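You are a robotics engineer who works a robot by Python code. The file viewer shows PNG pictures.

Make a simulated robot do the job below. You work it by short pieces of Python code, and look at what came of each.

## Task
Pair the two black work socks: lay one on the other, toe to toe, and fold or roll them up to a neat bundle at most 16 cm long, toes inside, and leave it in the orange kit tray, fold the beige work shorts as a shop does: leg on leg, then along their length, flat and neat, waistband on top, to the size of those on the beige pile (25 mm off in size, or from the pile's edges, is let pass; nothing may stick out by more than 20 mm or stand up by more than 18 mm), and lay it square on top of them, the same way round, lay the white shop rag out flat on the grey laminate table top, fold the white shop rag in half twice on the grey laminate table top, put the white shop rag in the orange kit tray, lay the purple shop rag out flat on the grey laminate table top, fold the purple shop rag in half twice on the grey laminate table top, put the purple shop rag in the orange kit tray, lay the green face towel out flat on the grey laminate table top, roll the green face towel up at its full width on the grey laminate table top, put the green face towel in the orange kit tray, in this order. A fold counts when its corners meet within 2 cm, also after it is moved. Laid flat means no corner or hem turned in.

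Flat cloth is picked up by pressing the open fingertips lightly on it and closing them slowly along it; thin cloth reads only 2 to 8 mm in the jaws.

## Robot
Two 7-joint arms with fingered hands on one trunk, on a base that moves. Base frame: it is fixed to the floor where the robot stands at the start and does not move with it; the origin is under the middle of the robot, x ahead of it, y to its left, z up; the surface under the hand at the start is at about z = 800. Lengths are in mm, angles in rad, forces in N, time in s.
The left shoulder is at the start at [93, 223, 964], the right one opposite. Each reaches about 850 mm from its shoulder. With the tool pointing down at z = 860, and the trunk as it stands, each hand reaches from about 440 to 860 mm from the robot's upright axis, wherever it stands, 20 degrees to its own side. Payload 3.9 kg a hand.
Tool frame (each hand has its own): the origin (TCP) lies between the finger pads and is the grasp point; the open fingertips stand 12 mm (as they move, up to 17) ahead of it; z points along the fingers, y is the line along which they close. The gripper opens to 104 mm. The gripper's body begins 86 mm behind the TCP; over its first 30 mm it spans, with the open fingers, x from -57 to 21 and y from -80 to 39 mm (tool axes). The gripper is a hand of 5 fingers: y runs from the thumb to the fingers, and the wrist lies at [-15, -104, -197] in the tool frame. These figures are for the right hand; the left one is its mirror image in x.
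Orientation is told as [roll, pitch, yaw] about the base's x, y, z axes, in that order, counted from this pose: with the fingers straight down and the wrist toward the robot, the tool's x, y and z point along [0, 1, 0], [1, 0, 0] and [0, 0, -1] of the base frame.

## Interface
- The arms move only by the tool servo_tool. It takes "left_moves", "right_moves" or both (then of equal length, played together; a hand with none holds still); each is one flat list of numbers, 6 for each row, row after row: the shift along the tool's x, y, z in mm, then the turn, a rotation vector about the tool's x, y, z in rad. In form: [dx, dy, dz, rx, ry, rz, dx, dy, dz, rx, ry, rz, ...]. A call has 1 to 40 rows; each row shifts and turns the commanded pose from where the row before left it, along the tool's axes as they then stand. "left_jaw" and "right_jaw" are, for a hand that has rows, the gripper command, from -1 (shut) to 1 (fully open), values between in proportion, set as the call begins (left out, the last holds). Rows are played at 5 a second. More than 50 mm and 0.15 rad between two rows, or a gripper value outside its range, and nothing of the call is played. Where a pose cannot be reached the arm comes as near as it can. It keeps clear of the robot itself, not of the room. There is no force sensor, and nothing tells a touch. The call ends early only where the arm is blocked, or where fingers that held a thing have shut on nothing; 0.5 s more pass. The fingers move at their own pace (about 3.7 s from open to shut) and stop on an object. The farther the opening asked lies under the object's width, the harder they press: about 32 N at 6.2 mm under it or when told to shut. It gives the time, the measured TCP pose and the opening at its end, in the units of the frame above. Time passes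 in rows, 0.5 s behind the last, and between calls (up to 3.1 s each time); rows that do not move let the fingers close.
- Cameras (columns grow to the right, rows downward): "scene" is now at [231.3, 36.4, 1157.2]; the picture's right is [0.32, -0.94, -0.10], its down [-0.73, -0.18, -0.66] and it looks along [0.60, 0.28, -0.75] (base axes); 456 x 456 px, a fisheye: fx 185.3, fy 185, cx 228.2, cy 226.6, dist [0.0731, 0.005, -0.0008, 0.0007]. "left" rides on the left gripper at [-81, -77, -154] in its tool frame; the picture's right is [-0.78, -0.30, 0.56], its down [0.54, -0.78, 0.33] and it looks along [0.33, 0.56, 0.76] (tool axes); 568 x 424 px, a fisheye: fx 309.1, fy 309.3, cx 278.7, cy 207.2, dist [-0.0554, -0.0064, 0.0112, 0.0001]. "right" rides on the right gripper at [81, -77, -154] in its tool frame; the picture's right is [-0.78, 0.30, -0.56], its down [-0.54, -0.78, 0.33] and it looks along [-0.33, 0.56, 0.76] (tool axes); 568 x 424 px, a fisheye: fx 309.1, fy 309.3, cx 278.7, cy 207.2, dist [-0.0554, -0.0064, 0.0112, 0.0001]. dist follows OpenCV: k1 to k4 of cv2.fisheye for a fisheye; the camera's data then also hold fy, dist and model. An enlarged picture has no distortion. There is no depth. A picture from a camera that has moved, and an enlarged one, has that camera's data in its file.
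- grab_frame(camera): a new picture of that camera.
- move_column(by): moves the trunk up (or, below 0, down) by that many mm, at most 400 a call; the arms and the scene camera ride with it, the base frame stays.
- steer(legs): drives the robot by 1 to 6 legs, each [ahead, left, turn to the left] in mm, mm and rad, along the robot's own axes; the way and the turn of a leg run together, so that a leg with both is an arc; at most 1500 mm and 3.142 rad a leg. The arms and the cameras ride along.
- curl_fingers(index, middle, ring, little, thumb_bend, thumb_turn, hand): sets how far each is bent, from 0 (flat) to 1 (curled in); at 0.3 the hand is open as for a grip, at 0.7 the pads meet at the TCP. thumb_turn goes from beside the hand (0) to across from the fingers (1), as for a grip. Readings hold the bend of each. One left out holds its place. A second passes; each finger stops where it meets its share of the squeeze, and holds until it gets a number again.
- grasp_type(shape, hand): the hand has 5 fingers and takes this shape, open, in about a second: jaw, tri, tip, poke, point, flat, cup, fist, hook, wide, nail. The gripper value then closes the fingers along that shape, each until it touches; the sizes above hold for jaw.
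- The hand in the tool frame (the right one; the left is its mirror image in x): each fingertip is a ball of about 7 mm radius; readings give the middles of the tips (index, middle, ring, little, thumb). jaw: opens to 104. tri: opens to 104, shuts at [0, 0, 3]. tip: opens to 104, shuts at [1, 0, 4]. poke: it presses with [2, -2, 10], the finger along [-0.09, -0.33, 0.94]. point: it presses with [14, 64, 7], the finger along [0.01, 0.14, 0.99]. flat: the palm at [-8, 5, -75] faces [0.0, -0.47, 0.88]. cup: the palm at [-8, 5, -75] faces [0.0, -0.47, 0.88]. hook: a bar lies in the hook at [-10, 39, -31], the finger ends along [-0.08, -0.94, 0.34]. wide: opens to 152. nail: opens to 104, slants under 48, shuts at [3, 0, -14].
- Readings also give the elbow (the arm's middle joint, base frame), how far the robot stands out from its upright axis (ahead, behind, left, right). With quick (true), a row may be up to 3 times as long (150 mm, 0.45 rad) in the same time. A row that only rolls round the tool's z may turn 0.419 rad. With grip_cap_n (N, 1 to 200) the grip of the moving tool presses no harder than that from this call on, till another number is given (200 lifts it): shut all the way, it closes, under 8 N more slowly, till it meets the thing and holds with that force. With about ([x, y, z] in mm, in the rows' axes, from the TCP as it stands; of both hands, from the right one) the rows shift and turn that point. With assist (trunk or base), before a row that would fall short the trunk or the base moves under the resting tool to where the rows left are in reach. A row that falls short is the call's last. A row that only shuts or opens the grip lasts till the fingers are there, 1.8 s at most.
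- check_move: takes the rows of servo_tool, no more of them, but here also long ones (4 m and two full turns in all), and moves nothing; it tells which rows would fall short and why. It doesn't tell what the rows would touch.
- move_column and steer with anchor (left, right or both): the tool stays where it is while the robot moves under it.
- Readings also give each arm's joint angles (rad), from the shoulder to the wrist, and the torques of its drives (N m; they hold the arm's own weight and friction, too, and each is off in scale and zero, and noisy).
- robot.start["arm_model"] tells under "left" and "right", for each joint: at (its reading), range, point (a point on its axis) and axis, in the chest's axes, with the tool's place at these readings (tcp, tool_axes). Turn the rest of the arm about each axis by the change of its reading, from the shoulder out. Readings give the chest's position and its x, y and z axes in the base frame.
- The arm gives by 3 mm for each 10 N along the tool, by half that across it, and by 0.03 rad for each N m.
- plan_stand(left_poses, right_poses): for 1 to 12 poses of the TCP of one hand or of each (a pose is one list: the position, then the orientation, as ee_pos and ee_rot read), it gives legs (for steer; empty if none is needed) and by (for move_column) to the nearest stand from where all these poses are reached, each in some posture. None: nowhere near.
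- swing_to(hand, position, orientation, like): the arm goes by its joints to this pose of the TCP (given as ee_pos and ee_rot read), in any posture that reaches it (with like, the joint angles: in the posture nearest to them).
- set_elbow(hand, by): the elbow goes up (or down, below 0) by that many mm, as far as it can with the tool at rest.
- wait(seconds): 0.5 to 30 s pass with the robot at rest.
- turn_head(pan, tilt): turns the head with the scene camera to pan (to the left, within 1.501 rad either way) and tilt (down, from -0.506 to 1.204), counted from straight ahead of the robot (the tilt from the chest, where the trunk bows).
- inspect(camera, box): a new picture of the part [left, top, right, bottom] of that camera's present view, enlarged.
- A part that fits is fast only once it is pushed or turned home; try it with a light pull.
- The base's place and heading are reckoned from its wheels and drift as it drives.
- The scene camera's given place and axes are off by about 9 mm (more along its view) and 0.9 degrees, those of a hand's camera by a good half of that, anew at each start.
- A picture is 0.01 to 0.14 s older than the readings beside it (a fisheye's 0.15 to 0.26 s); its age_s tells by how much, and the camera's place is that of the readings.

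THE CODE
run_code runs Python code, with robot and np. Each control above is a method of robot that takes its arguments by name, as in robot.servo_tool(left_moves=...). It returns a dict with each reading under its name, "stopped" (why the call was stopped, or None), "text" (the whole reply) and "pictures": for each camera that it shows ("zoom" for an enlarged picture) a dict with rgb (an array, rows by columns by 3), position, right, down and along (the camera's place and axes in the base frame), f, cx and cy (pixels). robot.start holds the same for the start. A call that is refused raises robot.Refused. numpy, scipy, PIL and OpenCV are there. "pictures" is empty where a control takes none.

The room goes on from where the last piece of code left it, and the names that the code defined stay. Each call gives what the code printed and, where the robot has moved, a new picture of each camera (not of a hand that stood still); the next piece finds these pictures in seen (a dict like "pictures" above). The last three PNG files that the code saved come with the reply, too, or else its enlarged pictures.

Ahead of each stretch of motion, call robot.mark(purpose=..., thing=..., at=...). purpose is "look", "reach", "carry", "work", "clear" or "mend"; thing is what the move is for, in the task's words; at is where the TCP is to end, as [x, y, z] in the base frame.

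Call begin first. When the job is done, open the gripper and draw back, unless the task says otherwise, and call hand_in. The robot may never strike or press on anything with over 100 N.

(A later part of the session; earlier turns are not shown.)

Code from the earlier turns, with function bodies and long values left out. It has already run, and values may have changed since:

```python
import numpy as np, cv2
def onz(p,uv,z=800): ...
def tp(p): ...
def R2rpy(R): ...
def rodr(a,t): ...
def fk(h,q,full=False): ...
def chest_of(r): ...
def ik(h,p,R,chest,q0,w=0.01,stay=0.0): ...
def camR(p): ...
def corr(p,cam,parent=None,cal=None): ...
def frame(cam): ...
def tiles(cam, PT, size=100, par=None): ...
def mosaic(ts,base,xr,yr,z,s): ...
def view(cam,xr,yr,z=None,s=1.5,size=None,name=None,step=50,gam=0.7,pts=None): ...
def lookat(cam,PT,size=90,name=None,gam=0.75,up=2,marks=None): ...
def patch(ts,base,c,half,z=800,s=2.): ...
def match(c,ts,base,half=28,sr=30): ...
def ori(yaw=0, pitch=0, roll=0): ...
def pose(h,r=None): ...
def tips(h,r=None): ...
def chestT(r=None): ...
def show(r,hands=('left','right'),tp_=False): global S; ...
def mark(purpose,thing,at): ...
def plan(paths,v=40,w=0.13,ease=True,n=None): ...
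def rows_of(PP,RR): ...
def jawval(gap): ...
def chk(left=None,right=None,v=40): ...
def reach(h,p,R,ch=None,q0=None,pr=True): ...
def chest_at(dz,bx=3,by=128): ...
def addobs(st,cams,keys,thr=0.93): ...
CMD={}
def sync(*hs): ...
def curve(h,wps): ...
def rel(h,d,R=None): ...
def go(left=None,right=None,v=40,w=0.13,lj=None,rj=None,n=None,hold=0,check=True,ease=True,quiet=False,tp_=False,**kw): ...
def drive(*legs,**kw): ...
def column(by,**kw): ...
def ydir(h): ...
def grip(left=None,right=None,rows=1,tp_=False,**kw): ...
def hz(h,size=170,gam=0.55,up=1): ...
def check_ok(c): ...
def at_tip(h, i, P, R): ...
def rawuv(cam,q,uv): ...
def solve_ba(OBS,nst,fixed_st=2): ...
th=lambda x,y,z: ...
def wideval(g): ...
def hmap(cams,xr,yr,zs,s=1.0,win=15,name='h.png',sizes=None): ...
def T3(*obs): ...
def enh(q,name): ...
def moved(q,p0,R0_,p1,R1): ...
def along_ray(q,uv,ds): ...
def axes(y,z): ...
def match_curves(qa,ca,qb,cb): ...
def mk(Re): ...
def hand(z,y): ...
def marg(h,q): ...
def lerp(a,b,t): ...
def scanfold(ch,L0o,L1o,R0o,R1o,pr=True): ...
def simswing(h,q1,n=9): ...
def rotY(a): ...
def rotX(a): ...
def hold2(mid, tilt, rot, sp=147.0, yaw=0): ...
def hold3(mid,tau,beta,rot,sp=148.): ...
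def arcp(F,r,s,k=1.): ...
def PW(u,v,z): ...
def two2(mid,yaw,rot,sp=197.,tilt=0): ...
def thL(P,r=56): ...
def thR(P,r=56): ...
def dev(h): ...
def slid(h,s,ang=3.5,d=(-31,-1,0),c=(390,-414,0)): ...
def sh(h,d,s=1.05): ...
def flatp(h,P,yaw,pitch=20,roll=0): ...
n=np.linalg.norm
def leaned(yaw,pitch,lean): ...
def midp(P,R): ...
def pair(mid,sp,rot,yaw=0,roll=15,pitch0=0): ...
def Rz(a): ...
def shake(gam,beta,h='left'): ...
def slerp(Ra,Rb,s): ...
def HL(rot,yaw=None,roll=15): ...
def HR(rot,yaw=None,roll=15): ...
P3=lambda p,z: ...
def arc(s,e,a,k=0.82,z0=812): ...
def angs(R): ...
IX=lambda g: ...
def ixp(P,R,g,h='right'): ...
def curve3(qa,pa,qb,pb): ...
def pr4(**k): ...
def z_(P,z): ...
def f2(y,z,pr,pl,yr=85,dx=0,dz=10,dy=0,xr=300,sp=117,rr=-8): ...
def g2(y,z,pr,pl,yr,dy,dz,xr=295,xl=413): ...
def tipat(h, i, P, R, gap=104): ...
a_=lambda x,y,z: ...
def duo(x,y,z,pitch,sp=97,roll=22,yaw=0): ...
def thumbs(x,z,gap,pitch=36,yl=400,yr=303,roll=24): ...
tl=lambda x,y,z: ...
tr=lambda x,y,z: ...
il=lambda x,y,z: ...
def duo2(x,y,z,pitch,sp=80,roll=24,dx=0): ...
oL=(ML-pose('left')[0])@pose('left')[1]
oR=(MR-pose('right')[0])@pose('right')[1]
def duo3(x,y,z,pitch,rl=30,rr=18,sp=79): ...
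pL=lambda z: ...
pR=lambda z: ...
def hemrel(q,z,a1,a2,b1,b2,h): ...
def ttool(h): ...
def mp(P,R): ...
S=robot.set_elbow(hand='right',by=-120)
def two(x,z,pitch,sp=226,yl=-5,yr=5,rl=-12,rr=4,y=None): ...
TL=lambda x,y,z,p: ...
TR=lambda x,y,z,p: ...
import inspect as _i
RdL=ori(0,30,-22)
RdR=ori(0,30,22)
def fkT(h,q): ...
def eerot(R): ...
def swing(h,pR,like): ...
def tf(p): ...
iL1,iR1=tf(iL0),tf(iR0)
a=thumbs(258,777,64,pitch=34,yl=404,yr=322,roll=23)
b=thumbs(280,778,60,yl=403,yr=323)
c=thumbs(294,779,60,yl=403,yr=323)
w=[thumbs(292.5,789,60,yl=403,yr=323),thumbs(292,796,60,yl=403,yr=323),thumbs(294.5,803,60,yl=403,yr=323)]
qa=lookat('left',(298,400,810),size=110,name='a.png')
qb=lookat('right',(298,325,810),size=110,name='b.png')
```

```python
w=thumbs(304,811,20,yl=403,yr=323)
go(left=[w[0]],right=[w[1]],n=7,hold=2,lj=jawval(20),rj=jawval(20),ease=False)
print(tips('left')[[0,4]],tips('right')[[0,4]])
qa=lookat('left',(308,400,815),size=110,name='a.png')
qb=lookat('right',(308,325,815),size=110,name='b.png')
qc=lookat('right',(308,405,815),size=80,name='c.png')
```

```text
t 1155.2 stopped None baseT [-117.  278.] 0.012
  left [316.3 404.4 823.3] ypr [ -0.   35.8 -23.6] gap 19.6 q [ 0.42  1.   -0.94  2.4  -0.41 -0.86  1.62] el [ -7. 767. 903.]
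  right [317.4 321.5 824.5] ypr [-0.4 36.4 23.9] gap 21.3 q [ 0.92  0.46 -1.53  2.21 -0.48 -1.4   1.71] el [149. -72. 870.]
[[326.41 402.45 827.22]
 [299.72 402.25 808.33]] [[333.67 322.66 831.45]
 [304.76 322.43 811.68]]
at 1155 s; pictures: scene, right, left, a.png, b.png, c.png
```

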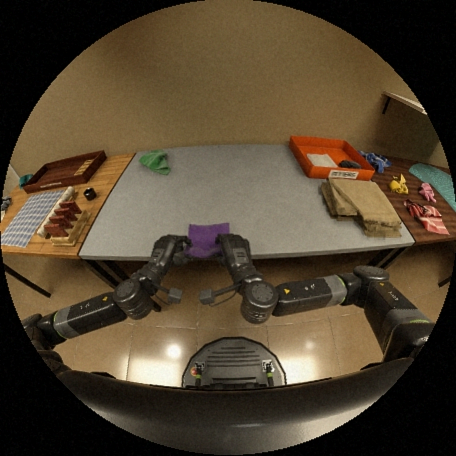

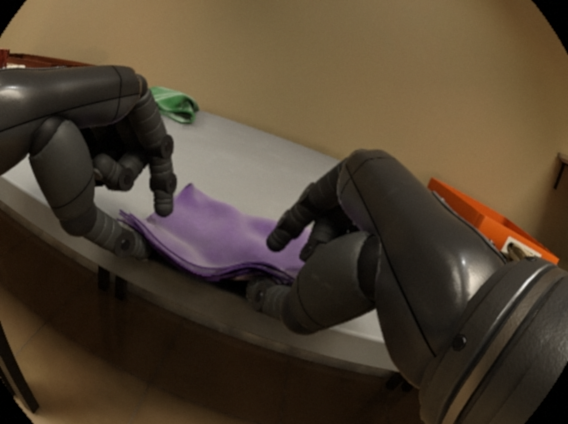

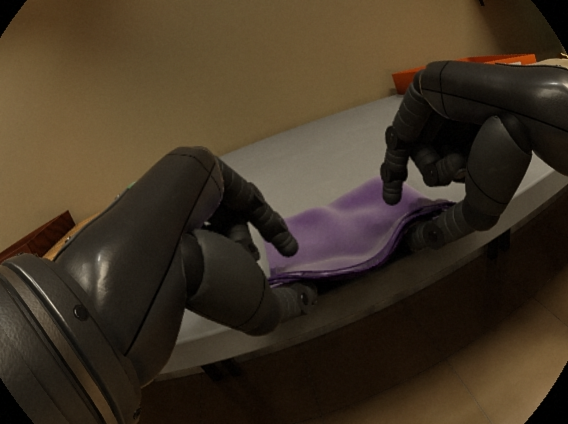

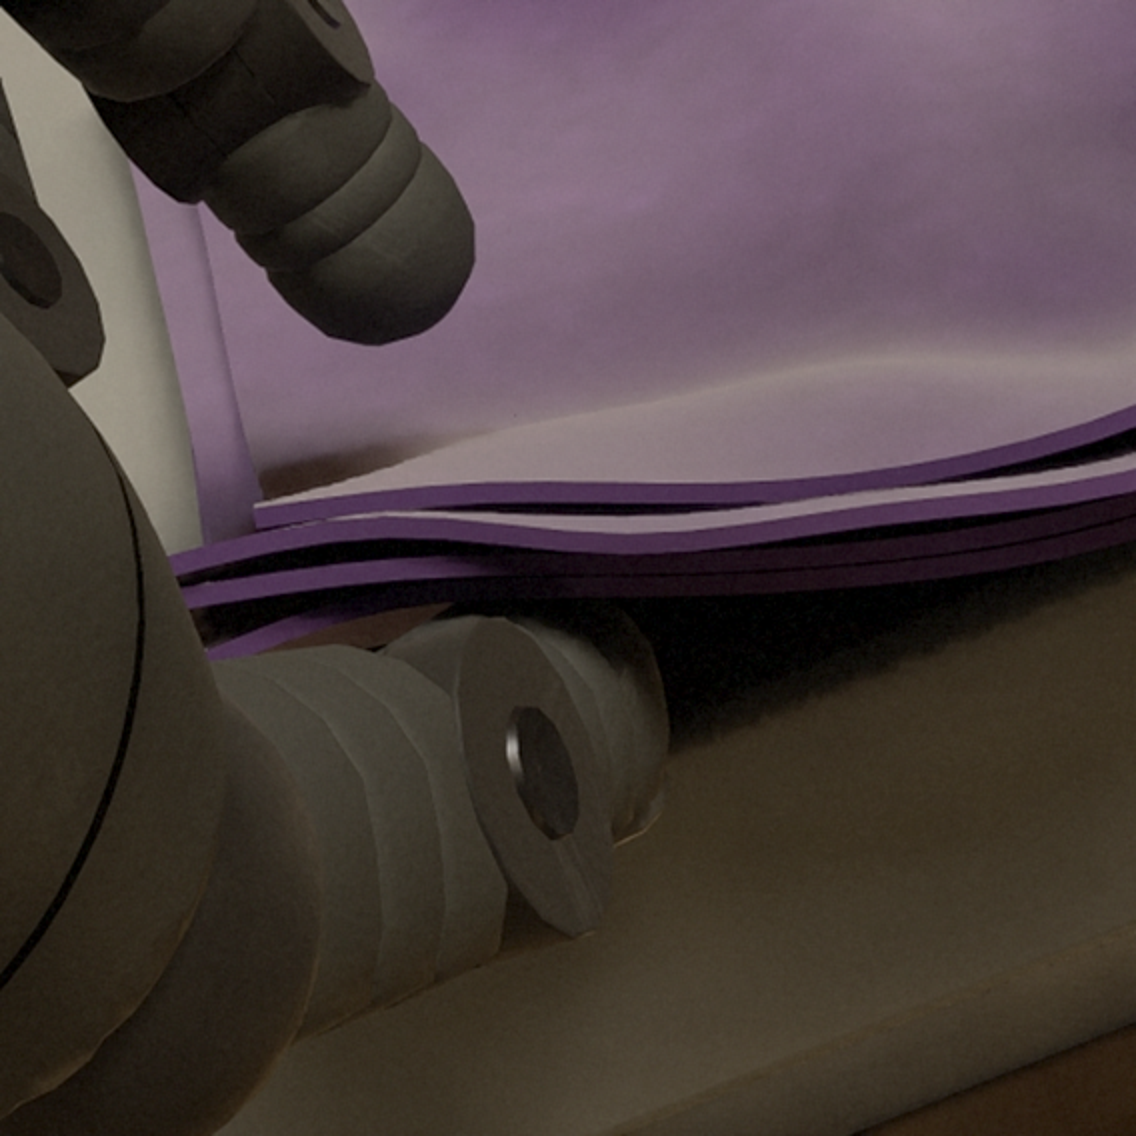

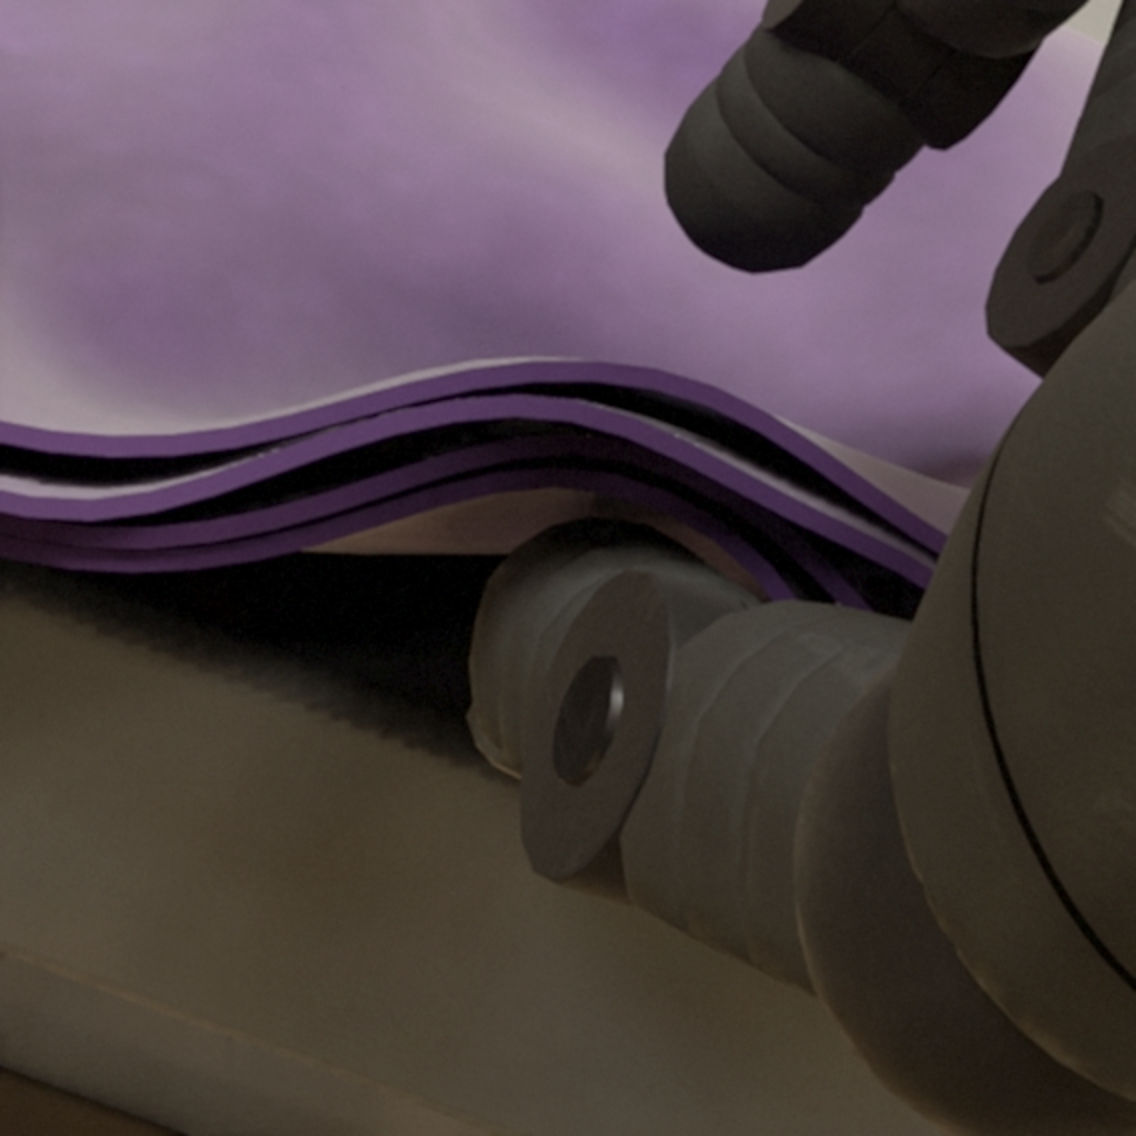

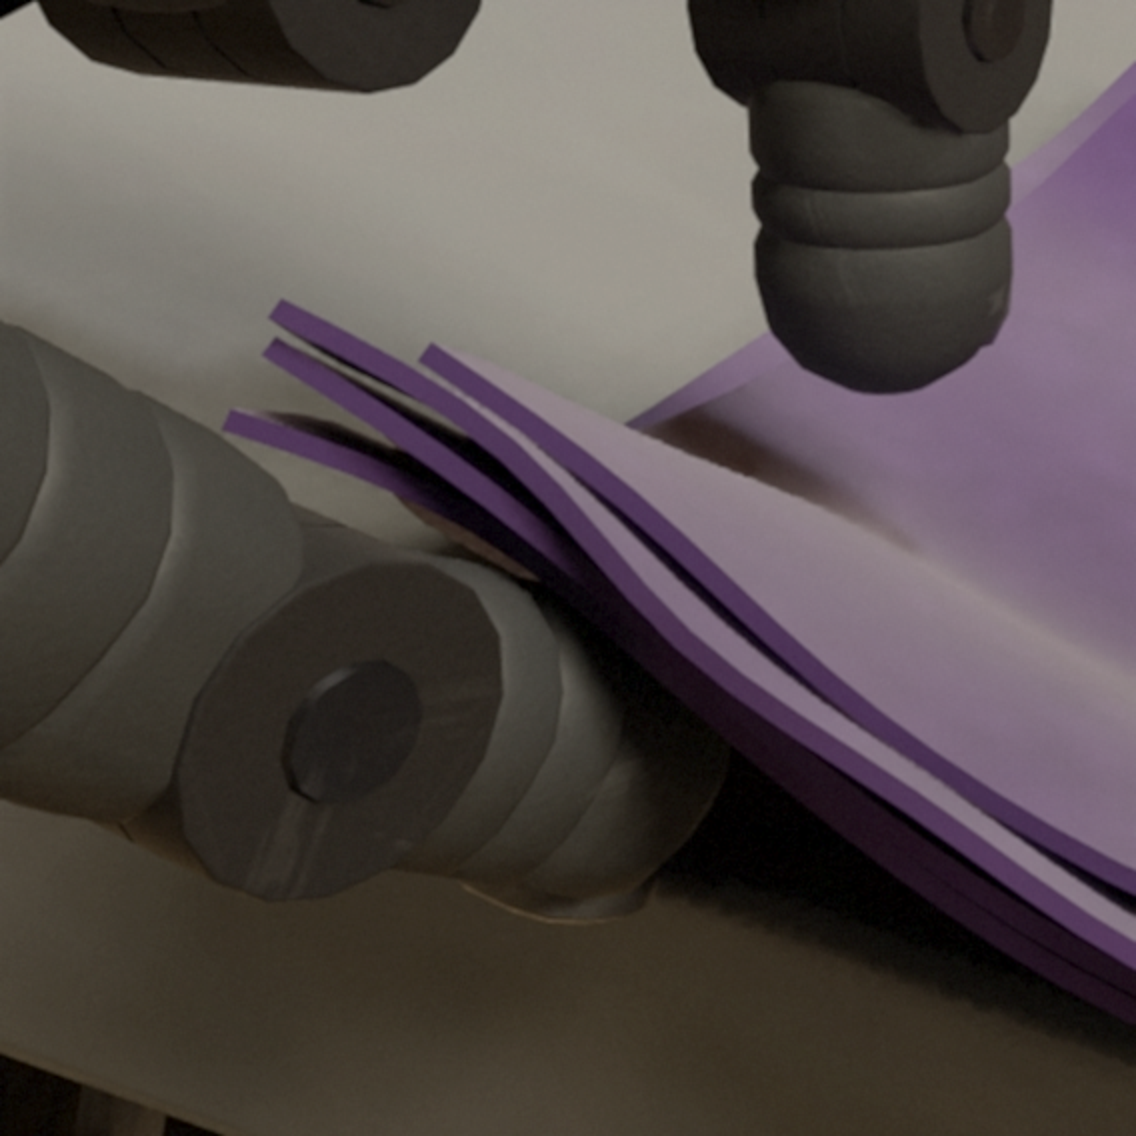

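```python
pl_,Rl_=CMD['left'];pr_,Rr2=CMD['right']
go(left=[(pl_+Rl_[:,1]*2+[0,0,0.5],Rl_)],right=[(pr_-Rr2[:,1]*2,Rr2)],n=3,hold=4,lj=-1,rj=-1,ease=False,grip_cap_n=9)
print(tips('left')[[0,4]],tips('right')[[0,4]])
qa=lookat('left',(312,400,818),size=110,name='a.png')
qb=lookat('right',(312,325,818),size=110,name='b.png')
qc=lookat('right',(312,405,818),size=80,name='c.png')
```

```text
t 1158.3 stopped None baseT [-117.  278.] 0.012
  left [316.7 404.1 824. ] ypr [ -0.   35.7 -23.7] gap 5.7 q [ 0.42  1.   -0.94  2.4  -0.4  -0.86  1.62] el [ -6. 766. 904.]
  right [315.9 322.3 823.4] ypr [-0.4 36.4 24. ] gap 0.0 q [ 0.93  0.46 -1.54  2.21 -0.48 -1.4   1.72] el [151. -72. 872.]
[[314.46 400.03 822.18]
 [301.11 402.29 807.87]] [[319.9  325.59 822.87]
 [308.37 323.35 812.02]]
at 1158 s; pictures: scene, right, left, a.png, b.png, c.png
```

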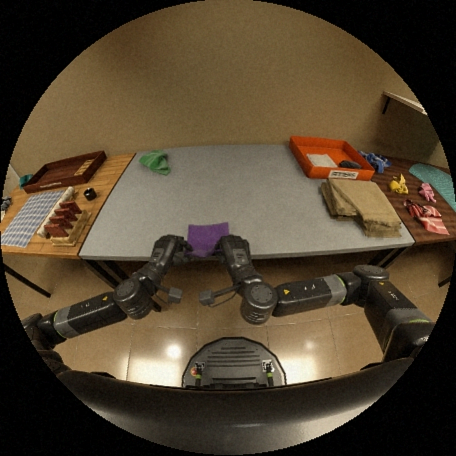

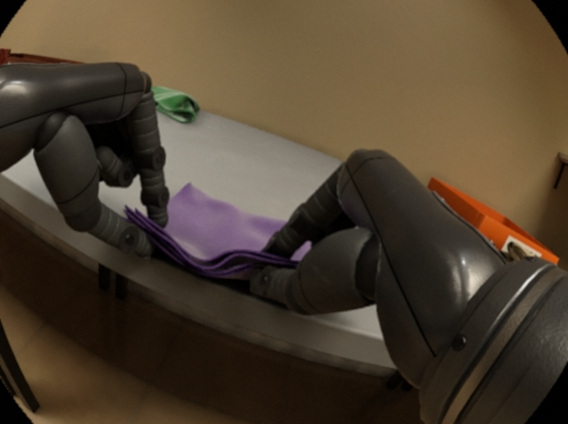

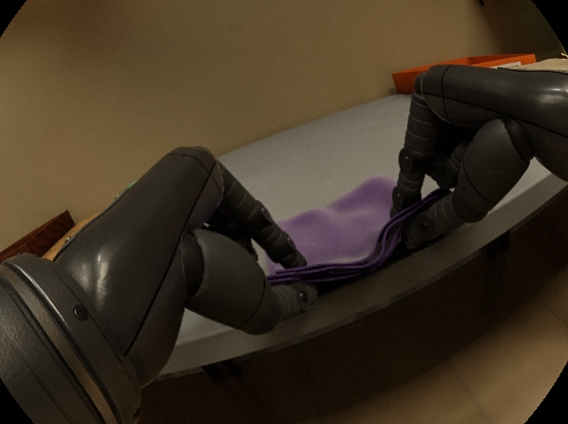

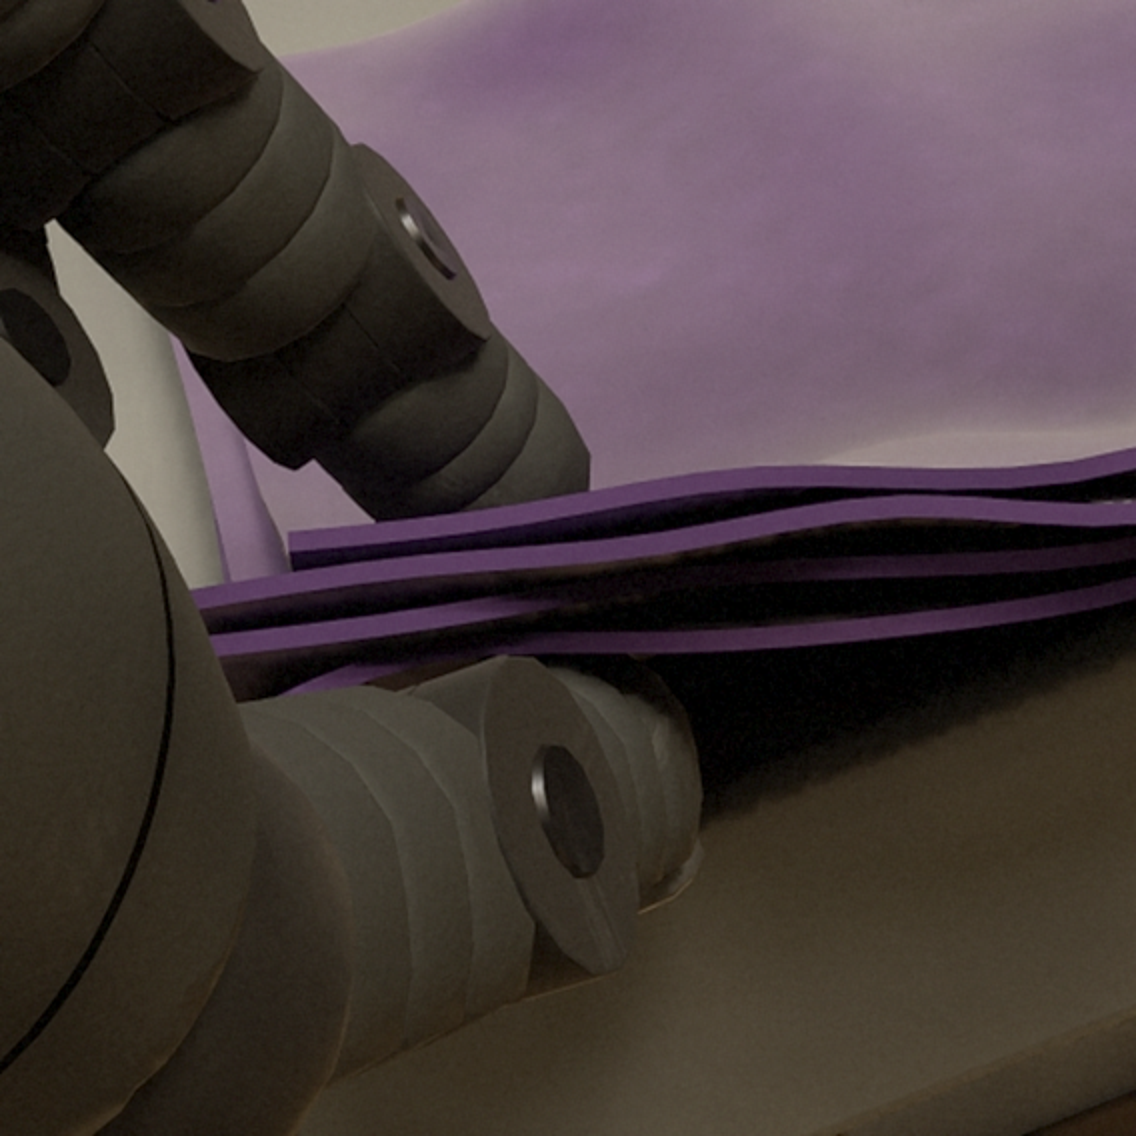

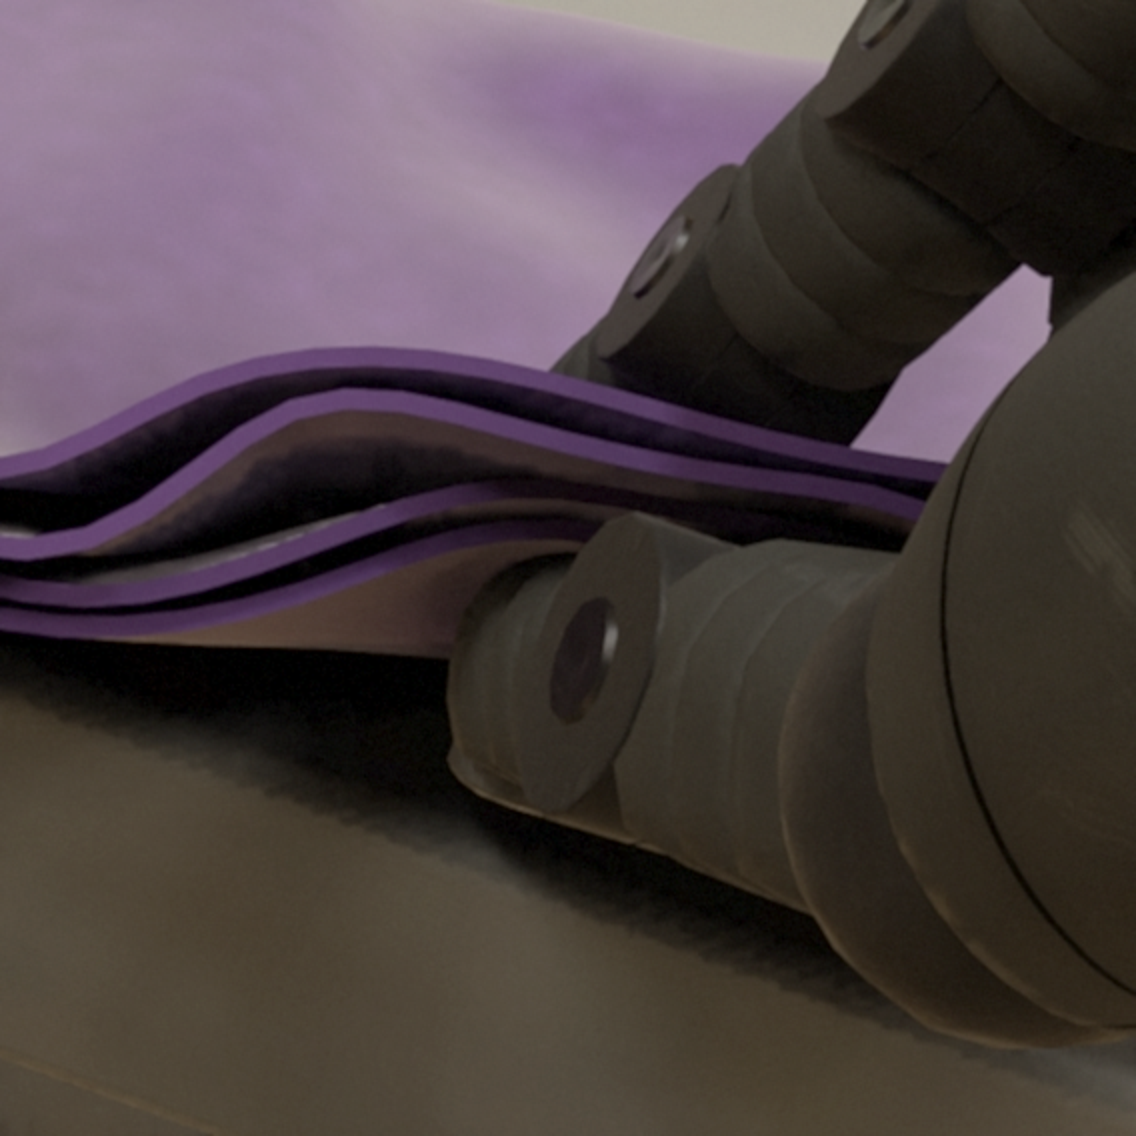

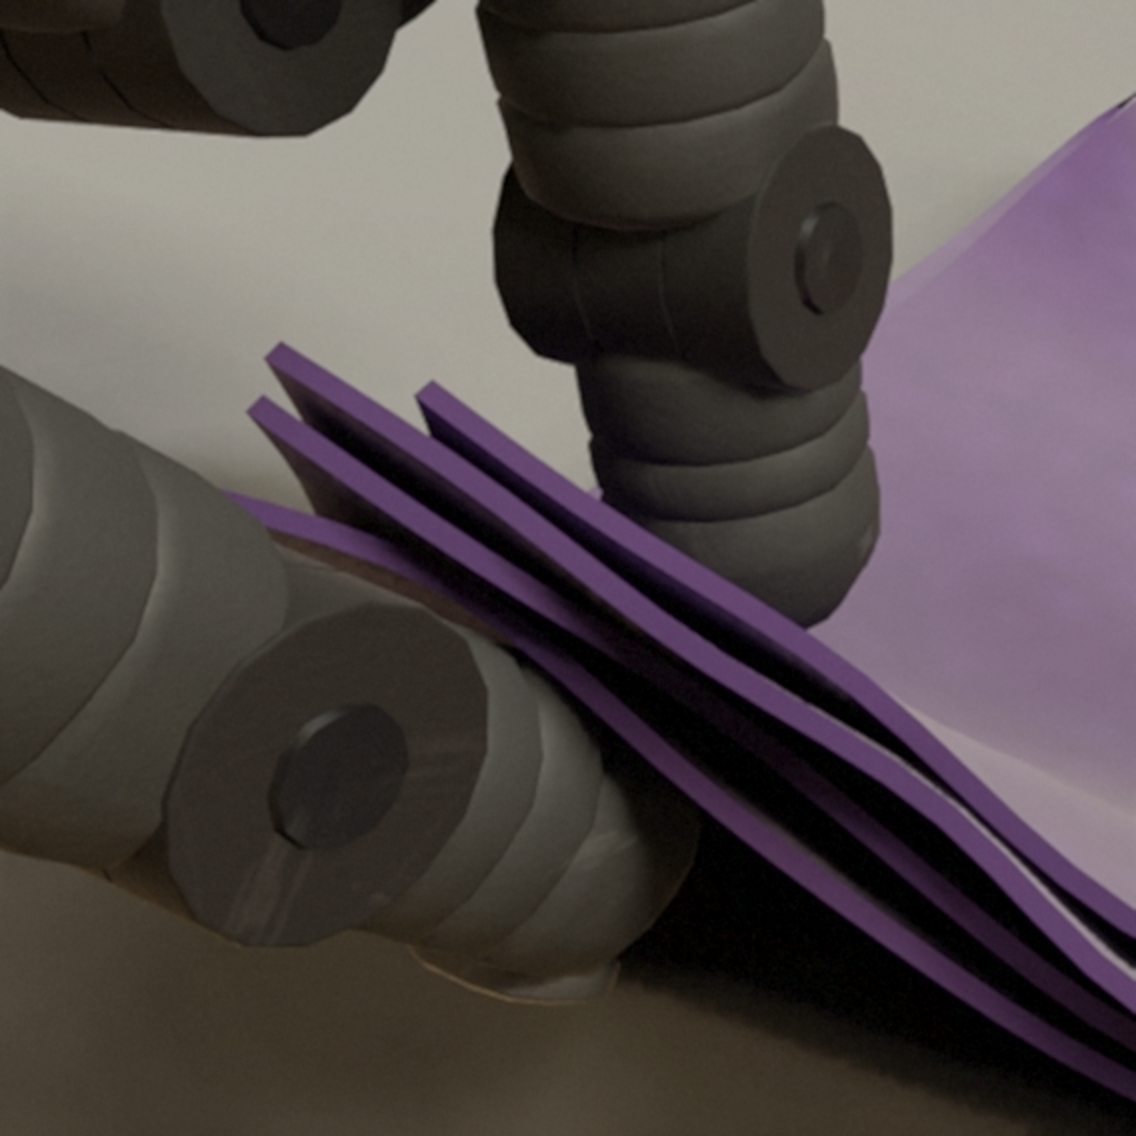

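```python
mark('carry','purple shop rag',(322,323,850))
pl_,Rl_=CMD['left'];pr_,Rr2=CMD['right']
go(left=[(pl_+[1,0,3],Rl_)],right=[(pr_+[0,0,1],Rr2)],n=2,hold=3,lj=-1,rj=-1,grip_cap_n=9,quiet=True)
print(n(tips('left')[0]-tips('left')[4]),n(tips('right')[0]-tips('right')[4]),S['left_finger_gap'])
oL=(np.array(ttool('left')[0])+np.array(ttool('left')[4]))/2;oR=(np.array(ttool('right')[0])+np.array(ttool('right')[4]))/2;print(oL,oR)
ml=tips('left')[[0,4]].mean(0);mr=tips('right')[[0,4]].mean(0);print(ml,mr)
qa=lookat('left',(312,400,820),size=110,name='a.png')
qc=lookat('right',(312,405,820),size=80,name='c.png')
```

```text
16.383223126112796 15.985618536672272 0.0
Traceback (most recent call last):
  File "code438", line 5, in <module>
    oL=(np.array(ttool('left')[0])+np.array(ttool('left')[4]))/2;oR=(np.array(ttool('right')[0])+np.array(ttool('right')[4]))/2;print(oL,oR)
                                            ~~~~~~~~~~~~~^^^
IndexError: index 4 is out of bounds for axis 0 with size 2
at 1160 s; pictures: scene, left
```

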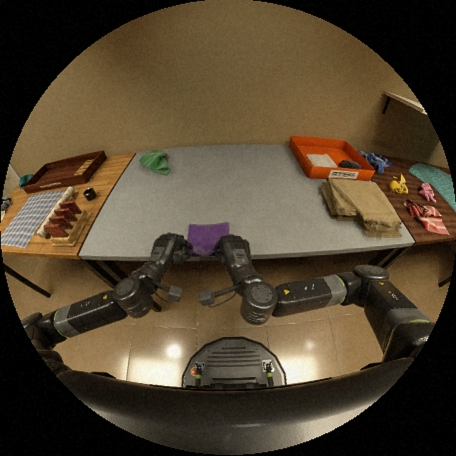

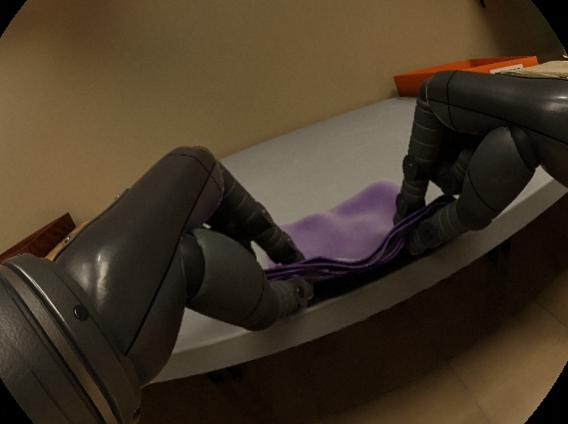

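```python
oL=np.array(ttool('left')).mean(0);oR=np.array(ttool('right')).mean(0);print(oL,oR)
ml=tips('left')[[0,4]].mean(0);mr=tips('right')[[0,4]].mean(0);print(ml,mr)
sp0=ml[1]-mr[1]+1;yc=(ml[1]+mr[1])/2;dxl=ml[0]-mr[0];print(sp0,dxl)
def duo4(x,y,z,pitch,rl=26,rr=22):
    l,r=duo3(x,y,z,pitch,rl,rr,sp0); return (l[0]+[dxl/2,0,0],l[1]),(r[0]-[dxl/2,0,0],r[1])
w=[duo4(320,yc,845,35,24,24),duo4(350,yc,890,32,24,24),duo4(390,yc,935,29),duo4(415,yc-15,985,26),duo4(440,yc-45,1035,25,29,19)]
print(chk(left=[x[0] for x in w],right=[x[1] for x in w])['text'][:200])
mark('carry','purple shop rag',(440,280,1035))
go(left=[x[0] for x in w],right=[x[1] for x in w],n=16,hold=3)
qa=lookat('left',(440,yc-45,975),size=200,name='a.png')
qb=lookat('right',(440,yc-45,975),size=200,name='b.png')
```

```text
[-0.7  -9.65  2.3 ] [ 0.45 -4.95  4.3 ]
[314.26 403.15 820.44] [314.66 324.17 817.55]
79.97404731975087 -0.39586588650576005
every row is in reach
left fingertips at the last pose, as now bent (base frame): [[299.0, 489.0, 1039.0], [266.0, 516.0, 1080.0], [258.0, 532.0, 1077.0], [254.0, 543.0, 1075.0], [285.0, 485.0, 1030.0
t 1164.3 stopped None baseT [-117.  278.] 0.012
  left [ 449.3  360.  1040.2] ypr [  0.2  25.2 -29. ] gap 0.0 q [ 1.32  0.73 -0.87  2.06  0.72 -1.17  1.22] el [ 169.  707. 1000.]
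  right [ 442.3  276.3 1041.5] ypr [-0.5 25.3 19.2] gap 0.0 q [ 1.48  0.44 -1.04  2.    0.54 -1.49  1.33] el [ 231.  -70. 1025.]
at 1164 s; pictures: scene, right, left, a.png, b.png
```

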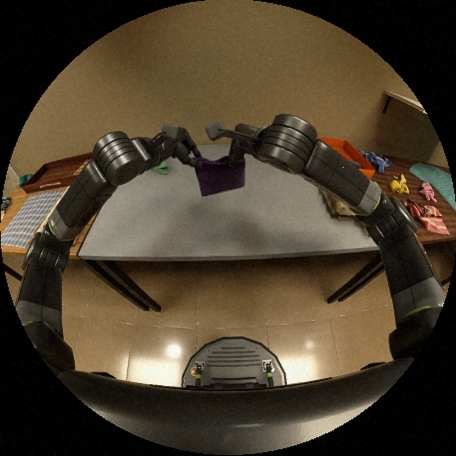

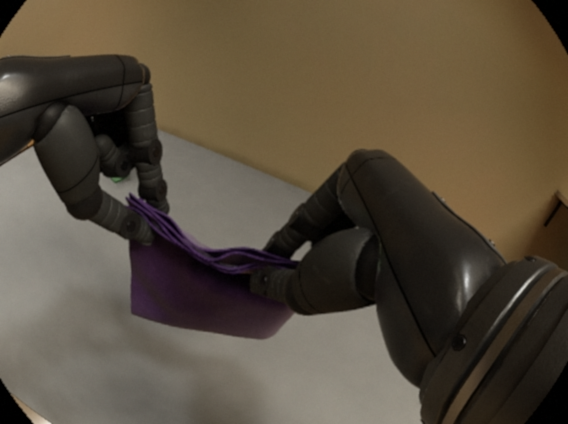

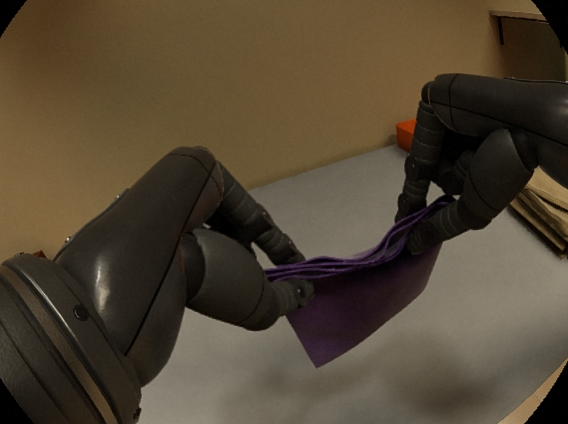

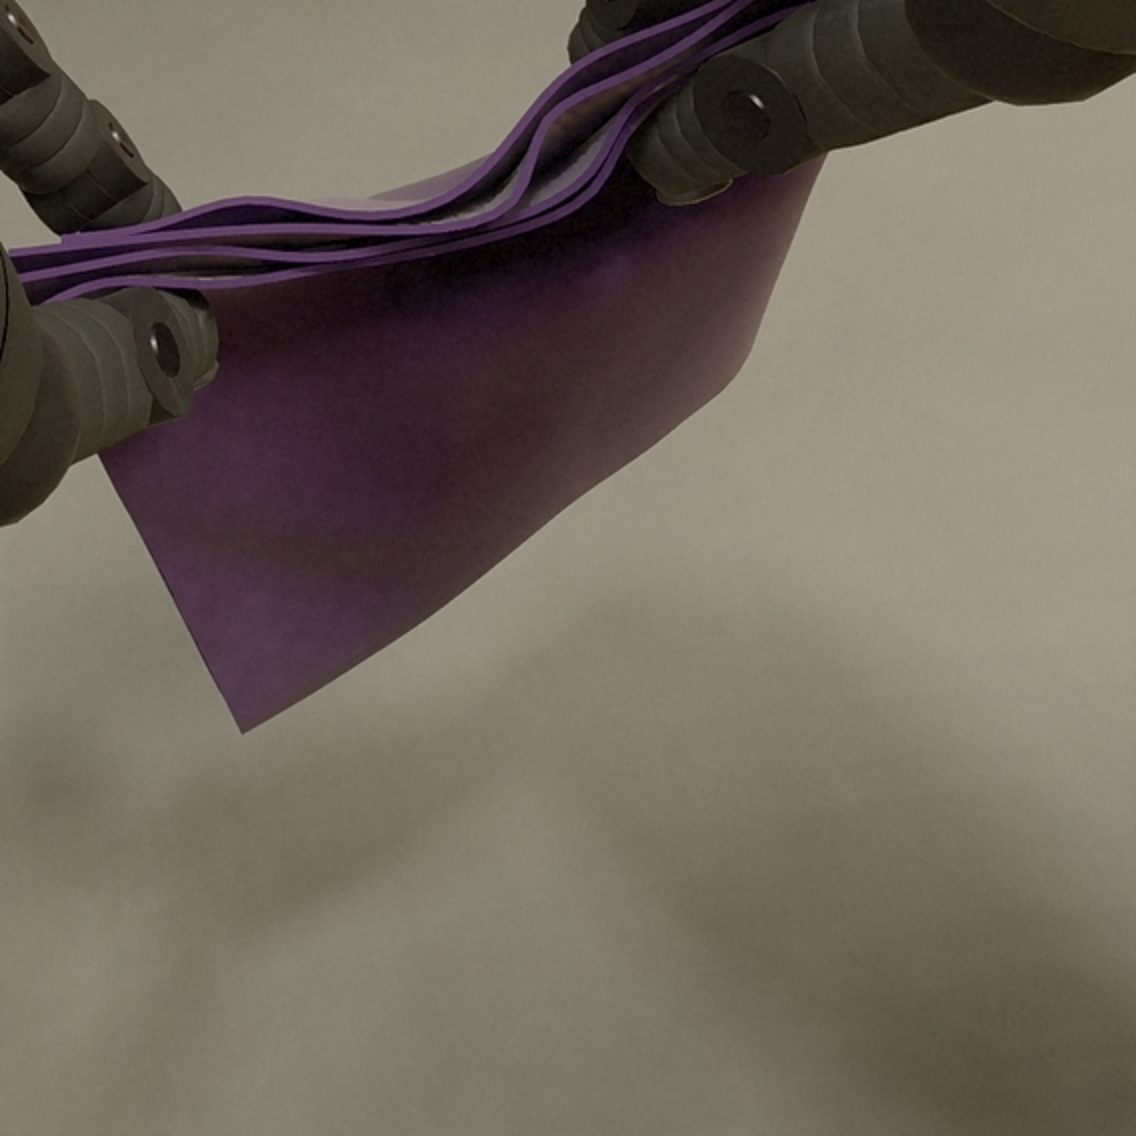

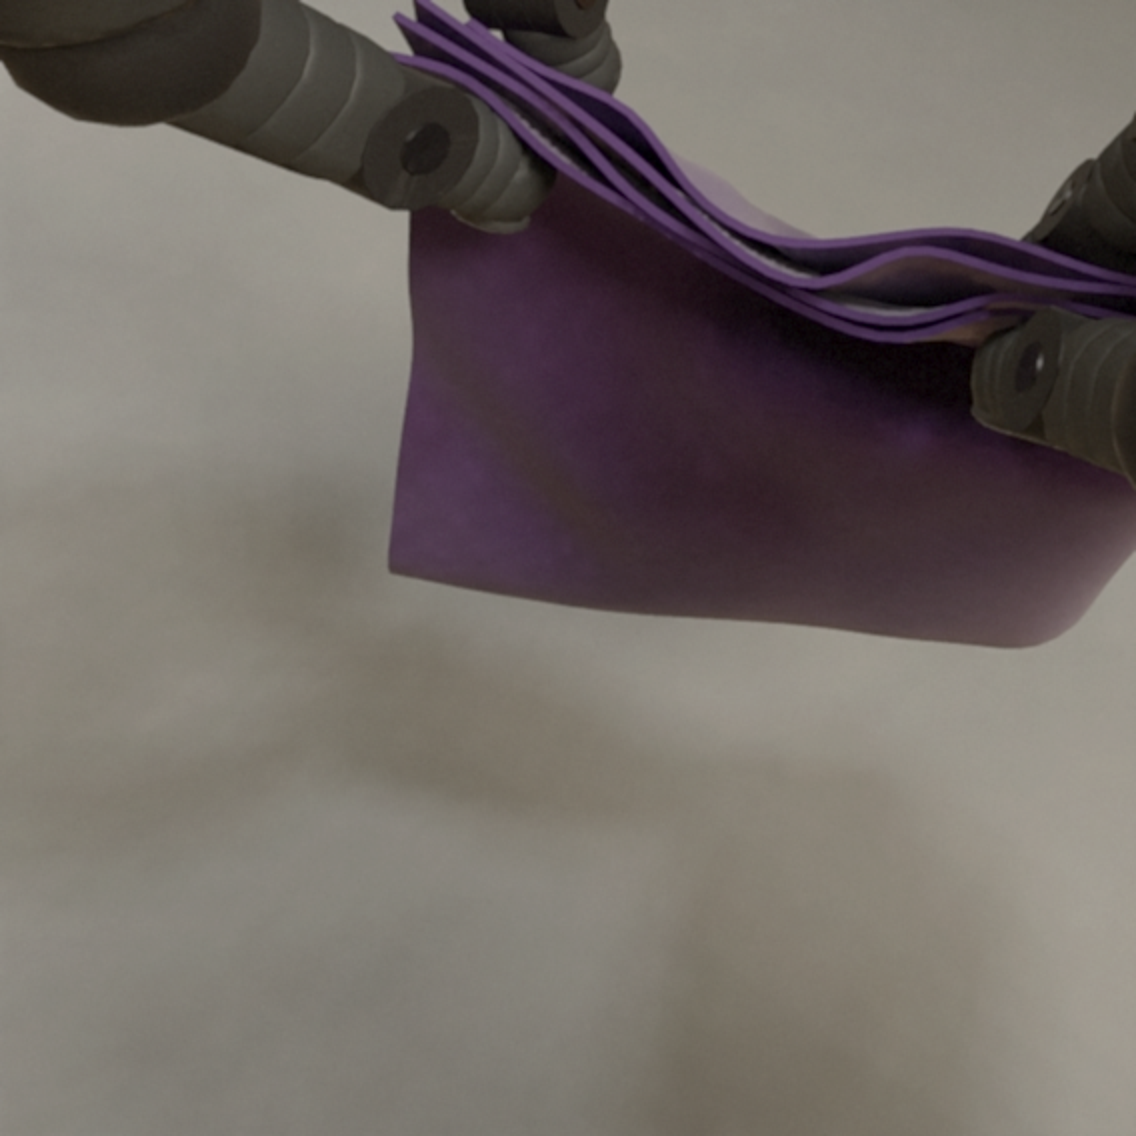

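```python
view('scene',(250,1100),(-600,100),z=800,s=1.1,name='c.png')
view('scene',(0,700),(-700,900),z=0,s=0.6,name='b.png',step=100)
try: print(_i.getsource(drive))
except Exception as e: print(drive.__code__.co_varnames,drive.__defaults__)
print(S['stands out'],S['robot x, y, heading'])
```

```text
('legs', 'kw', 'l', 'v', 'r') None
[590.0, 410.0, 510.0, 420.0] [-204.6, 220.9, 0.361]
at 1164 s; pictures: c.png, b.png
```

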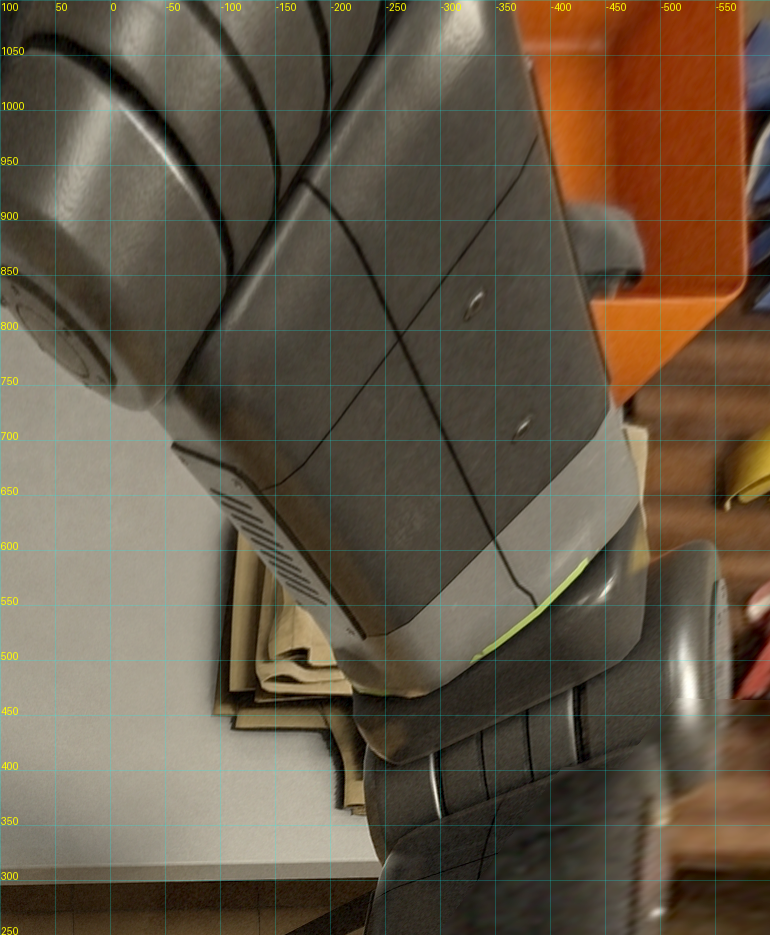

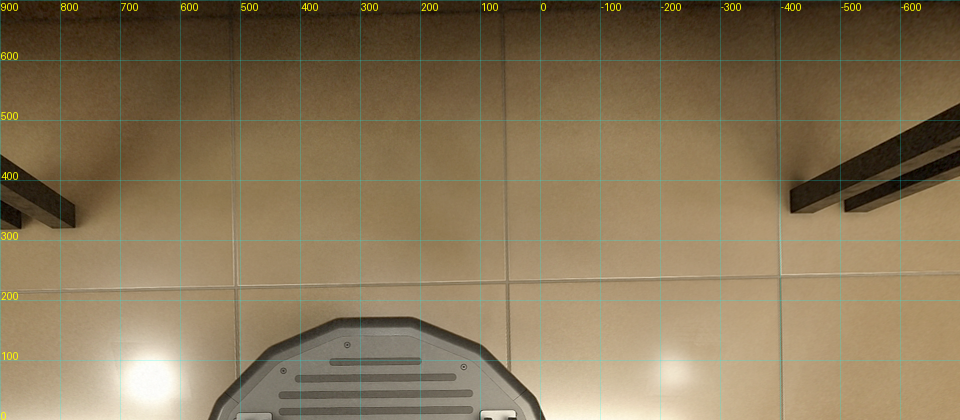

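```python
mark('carry','purple shop rag',(660,-197,1035))
drive([213,-474,0]); sync()
print(pose('left')[0],pose('right')[0],S['robot x, y, heading'])
view('scene',(650,1100),(-500,0),z=805,s=1.9,name='c.png')
qa=lookat('left',(860,-220,810),size=330,name='a.png')
qb=lookat('right',(860,-220,810),size=330,name='b.png')
```

```text
t 1167.9 stopped None baseT [ 107. -200.] 0.006
  left [ 668.3 -116.  1039.4] ypr [  0.2  25.1 -28.8] gap 0.0 q [ 1.32  0.73 -0.87  2.06  0.72 -1.17  1.22] el [ 388.  231. 1000.]
  right [ 661.6 -199.7 1041.1] ypr [-0.4 25.2 19.2] gap 0.0 q [ 1.48  0.44 -1.04  2.    0.54 -1.49  1.33] el [ 450. -546. 1025.]
[ 668.34 -115.98 1039.4 ] [ 661.59 -199.72 1041.1 ] [168.8, -151.7, 0.355]
at 1169 s; pictures: scene, right, left, c.png, a.png, b.png
```

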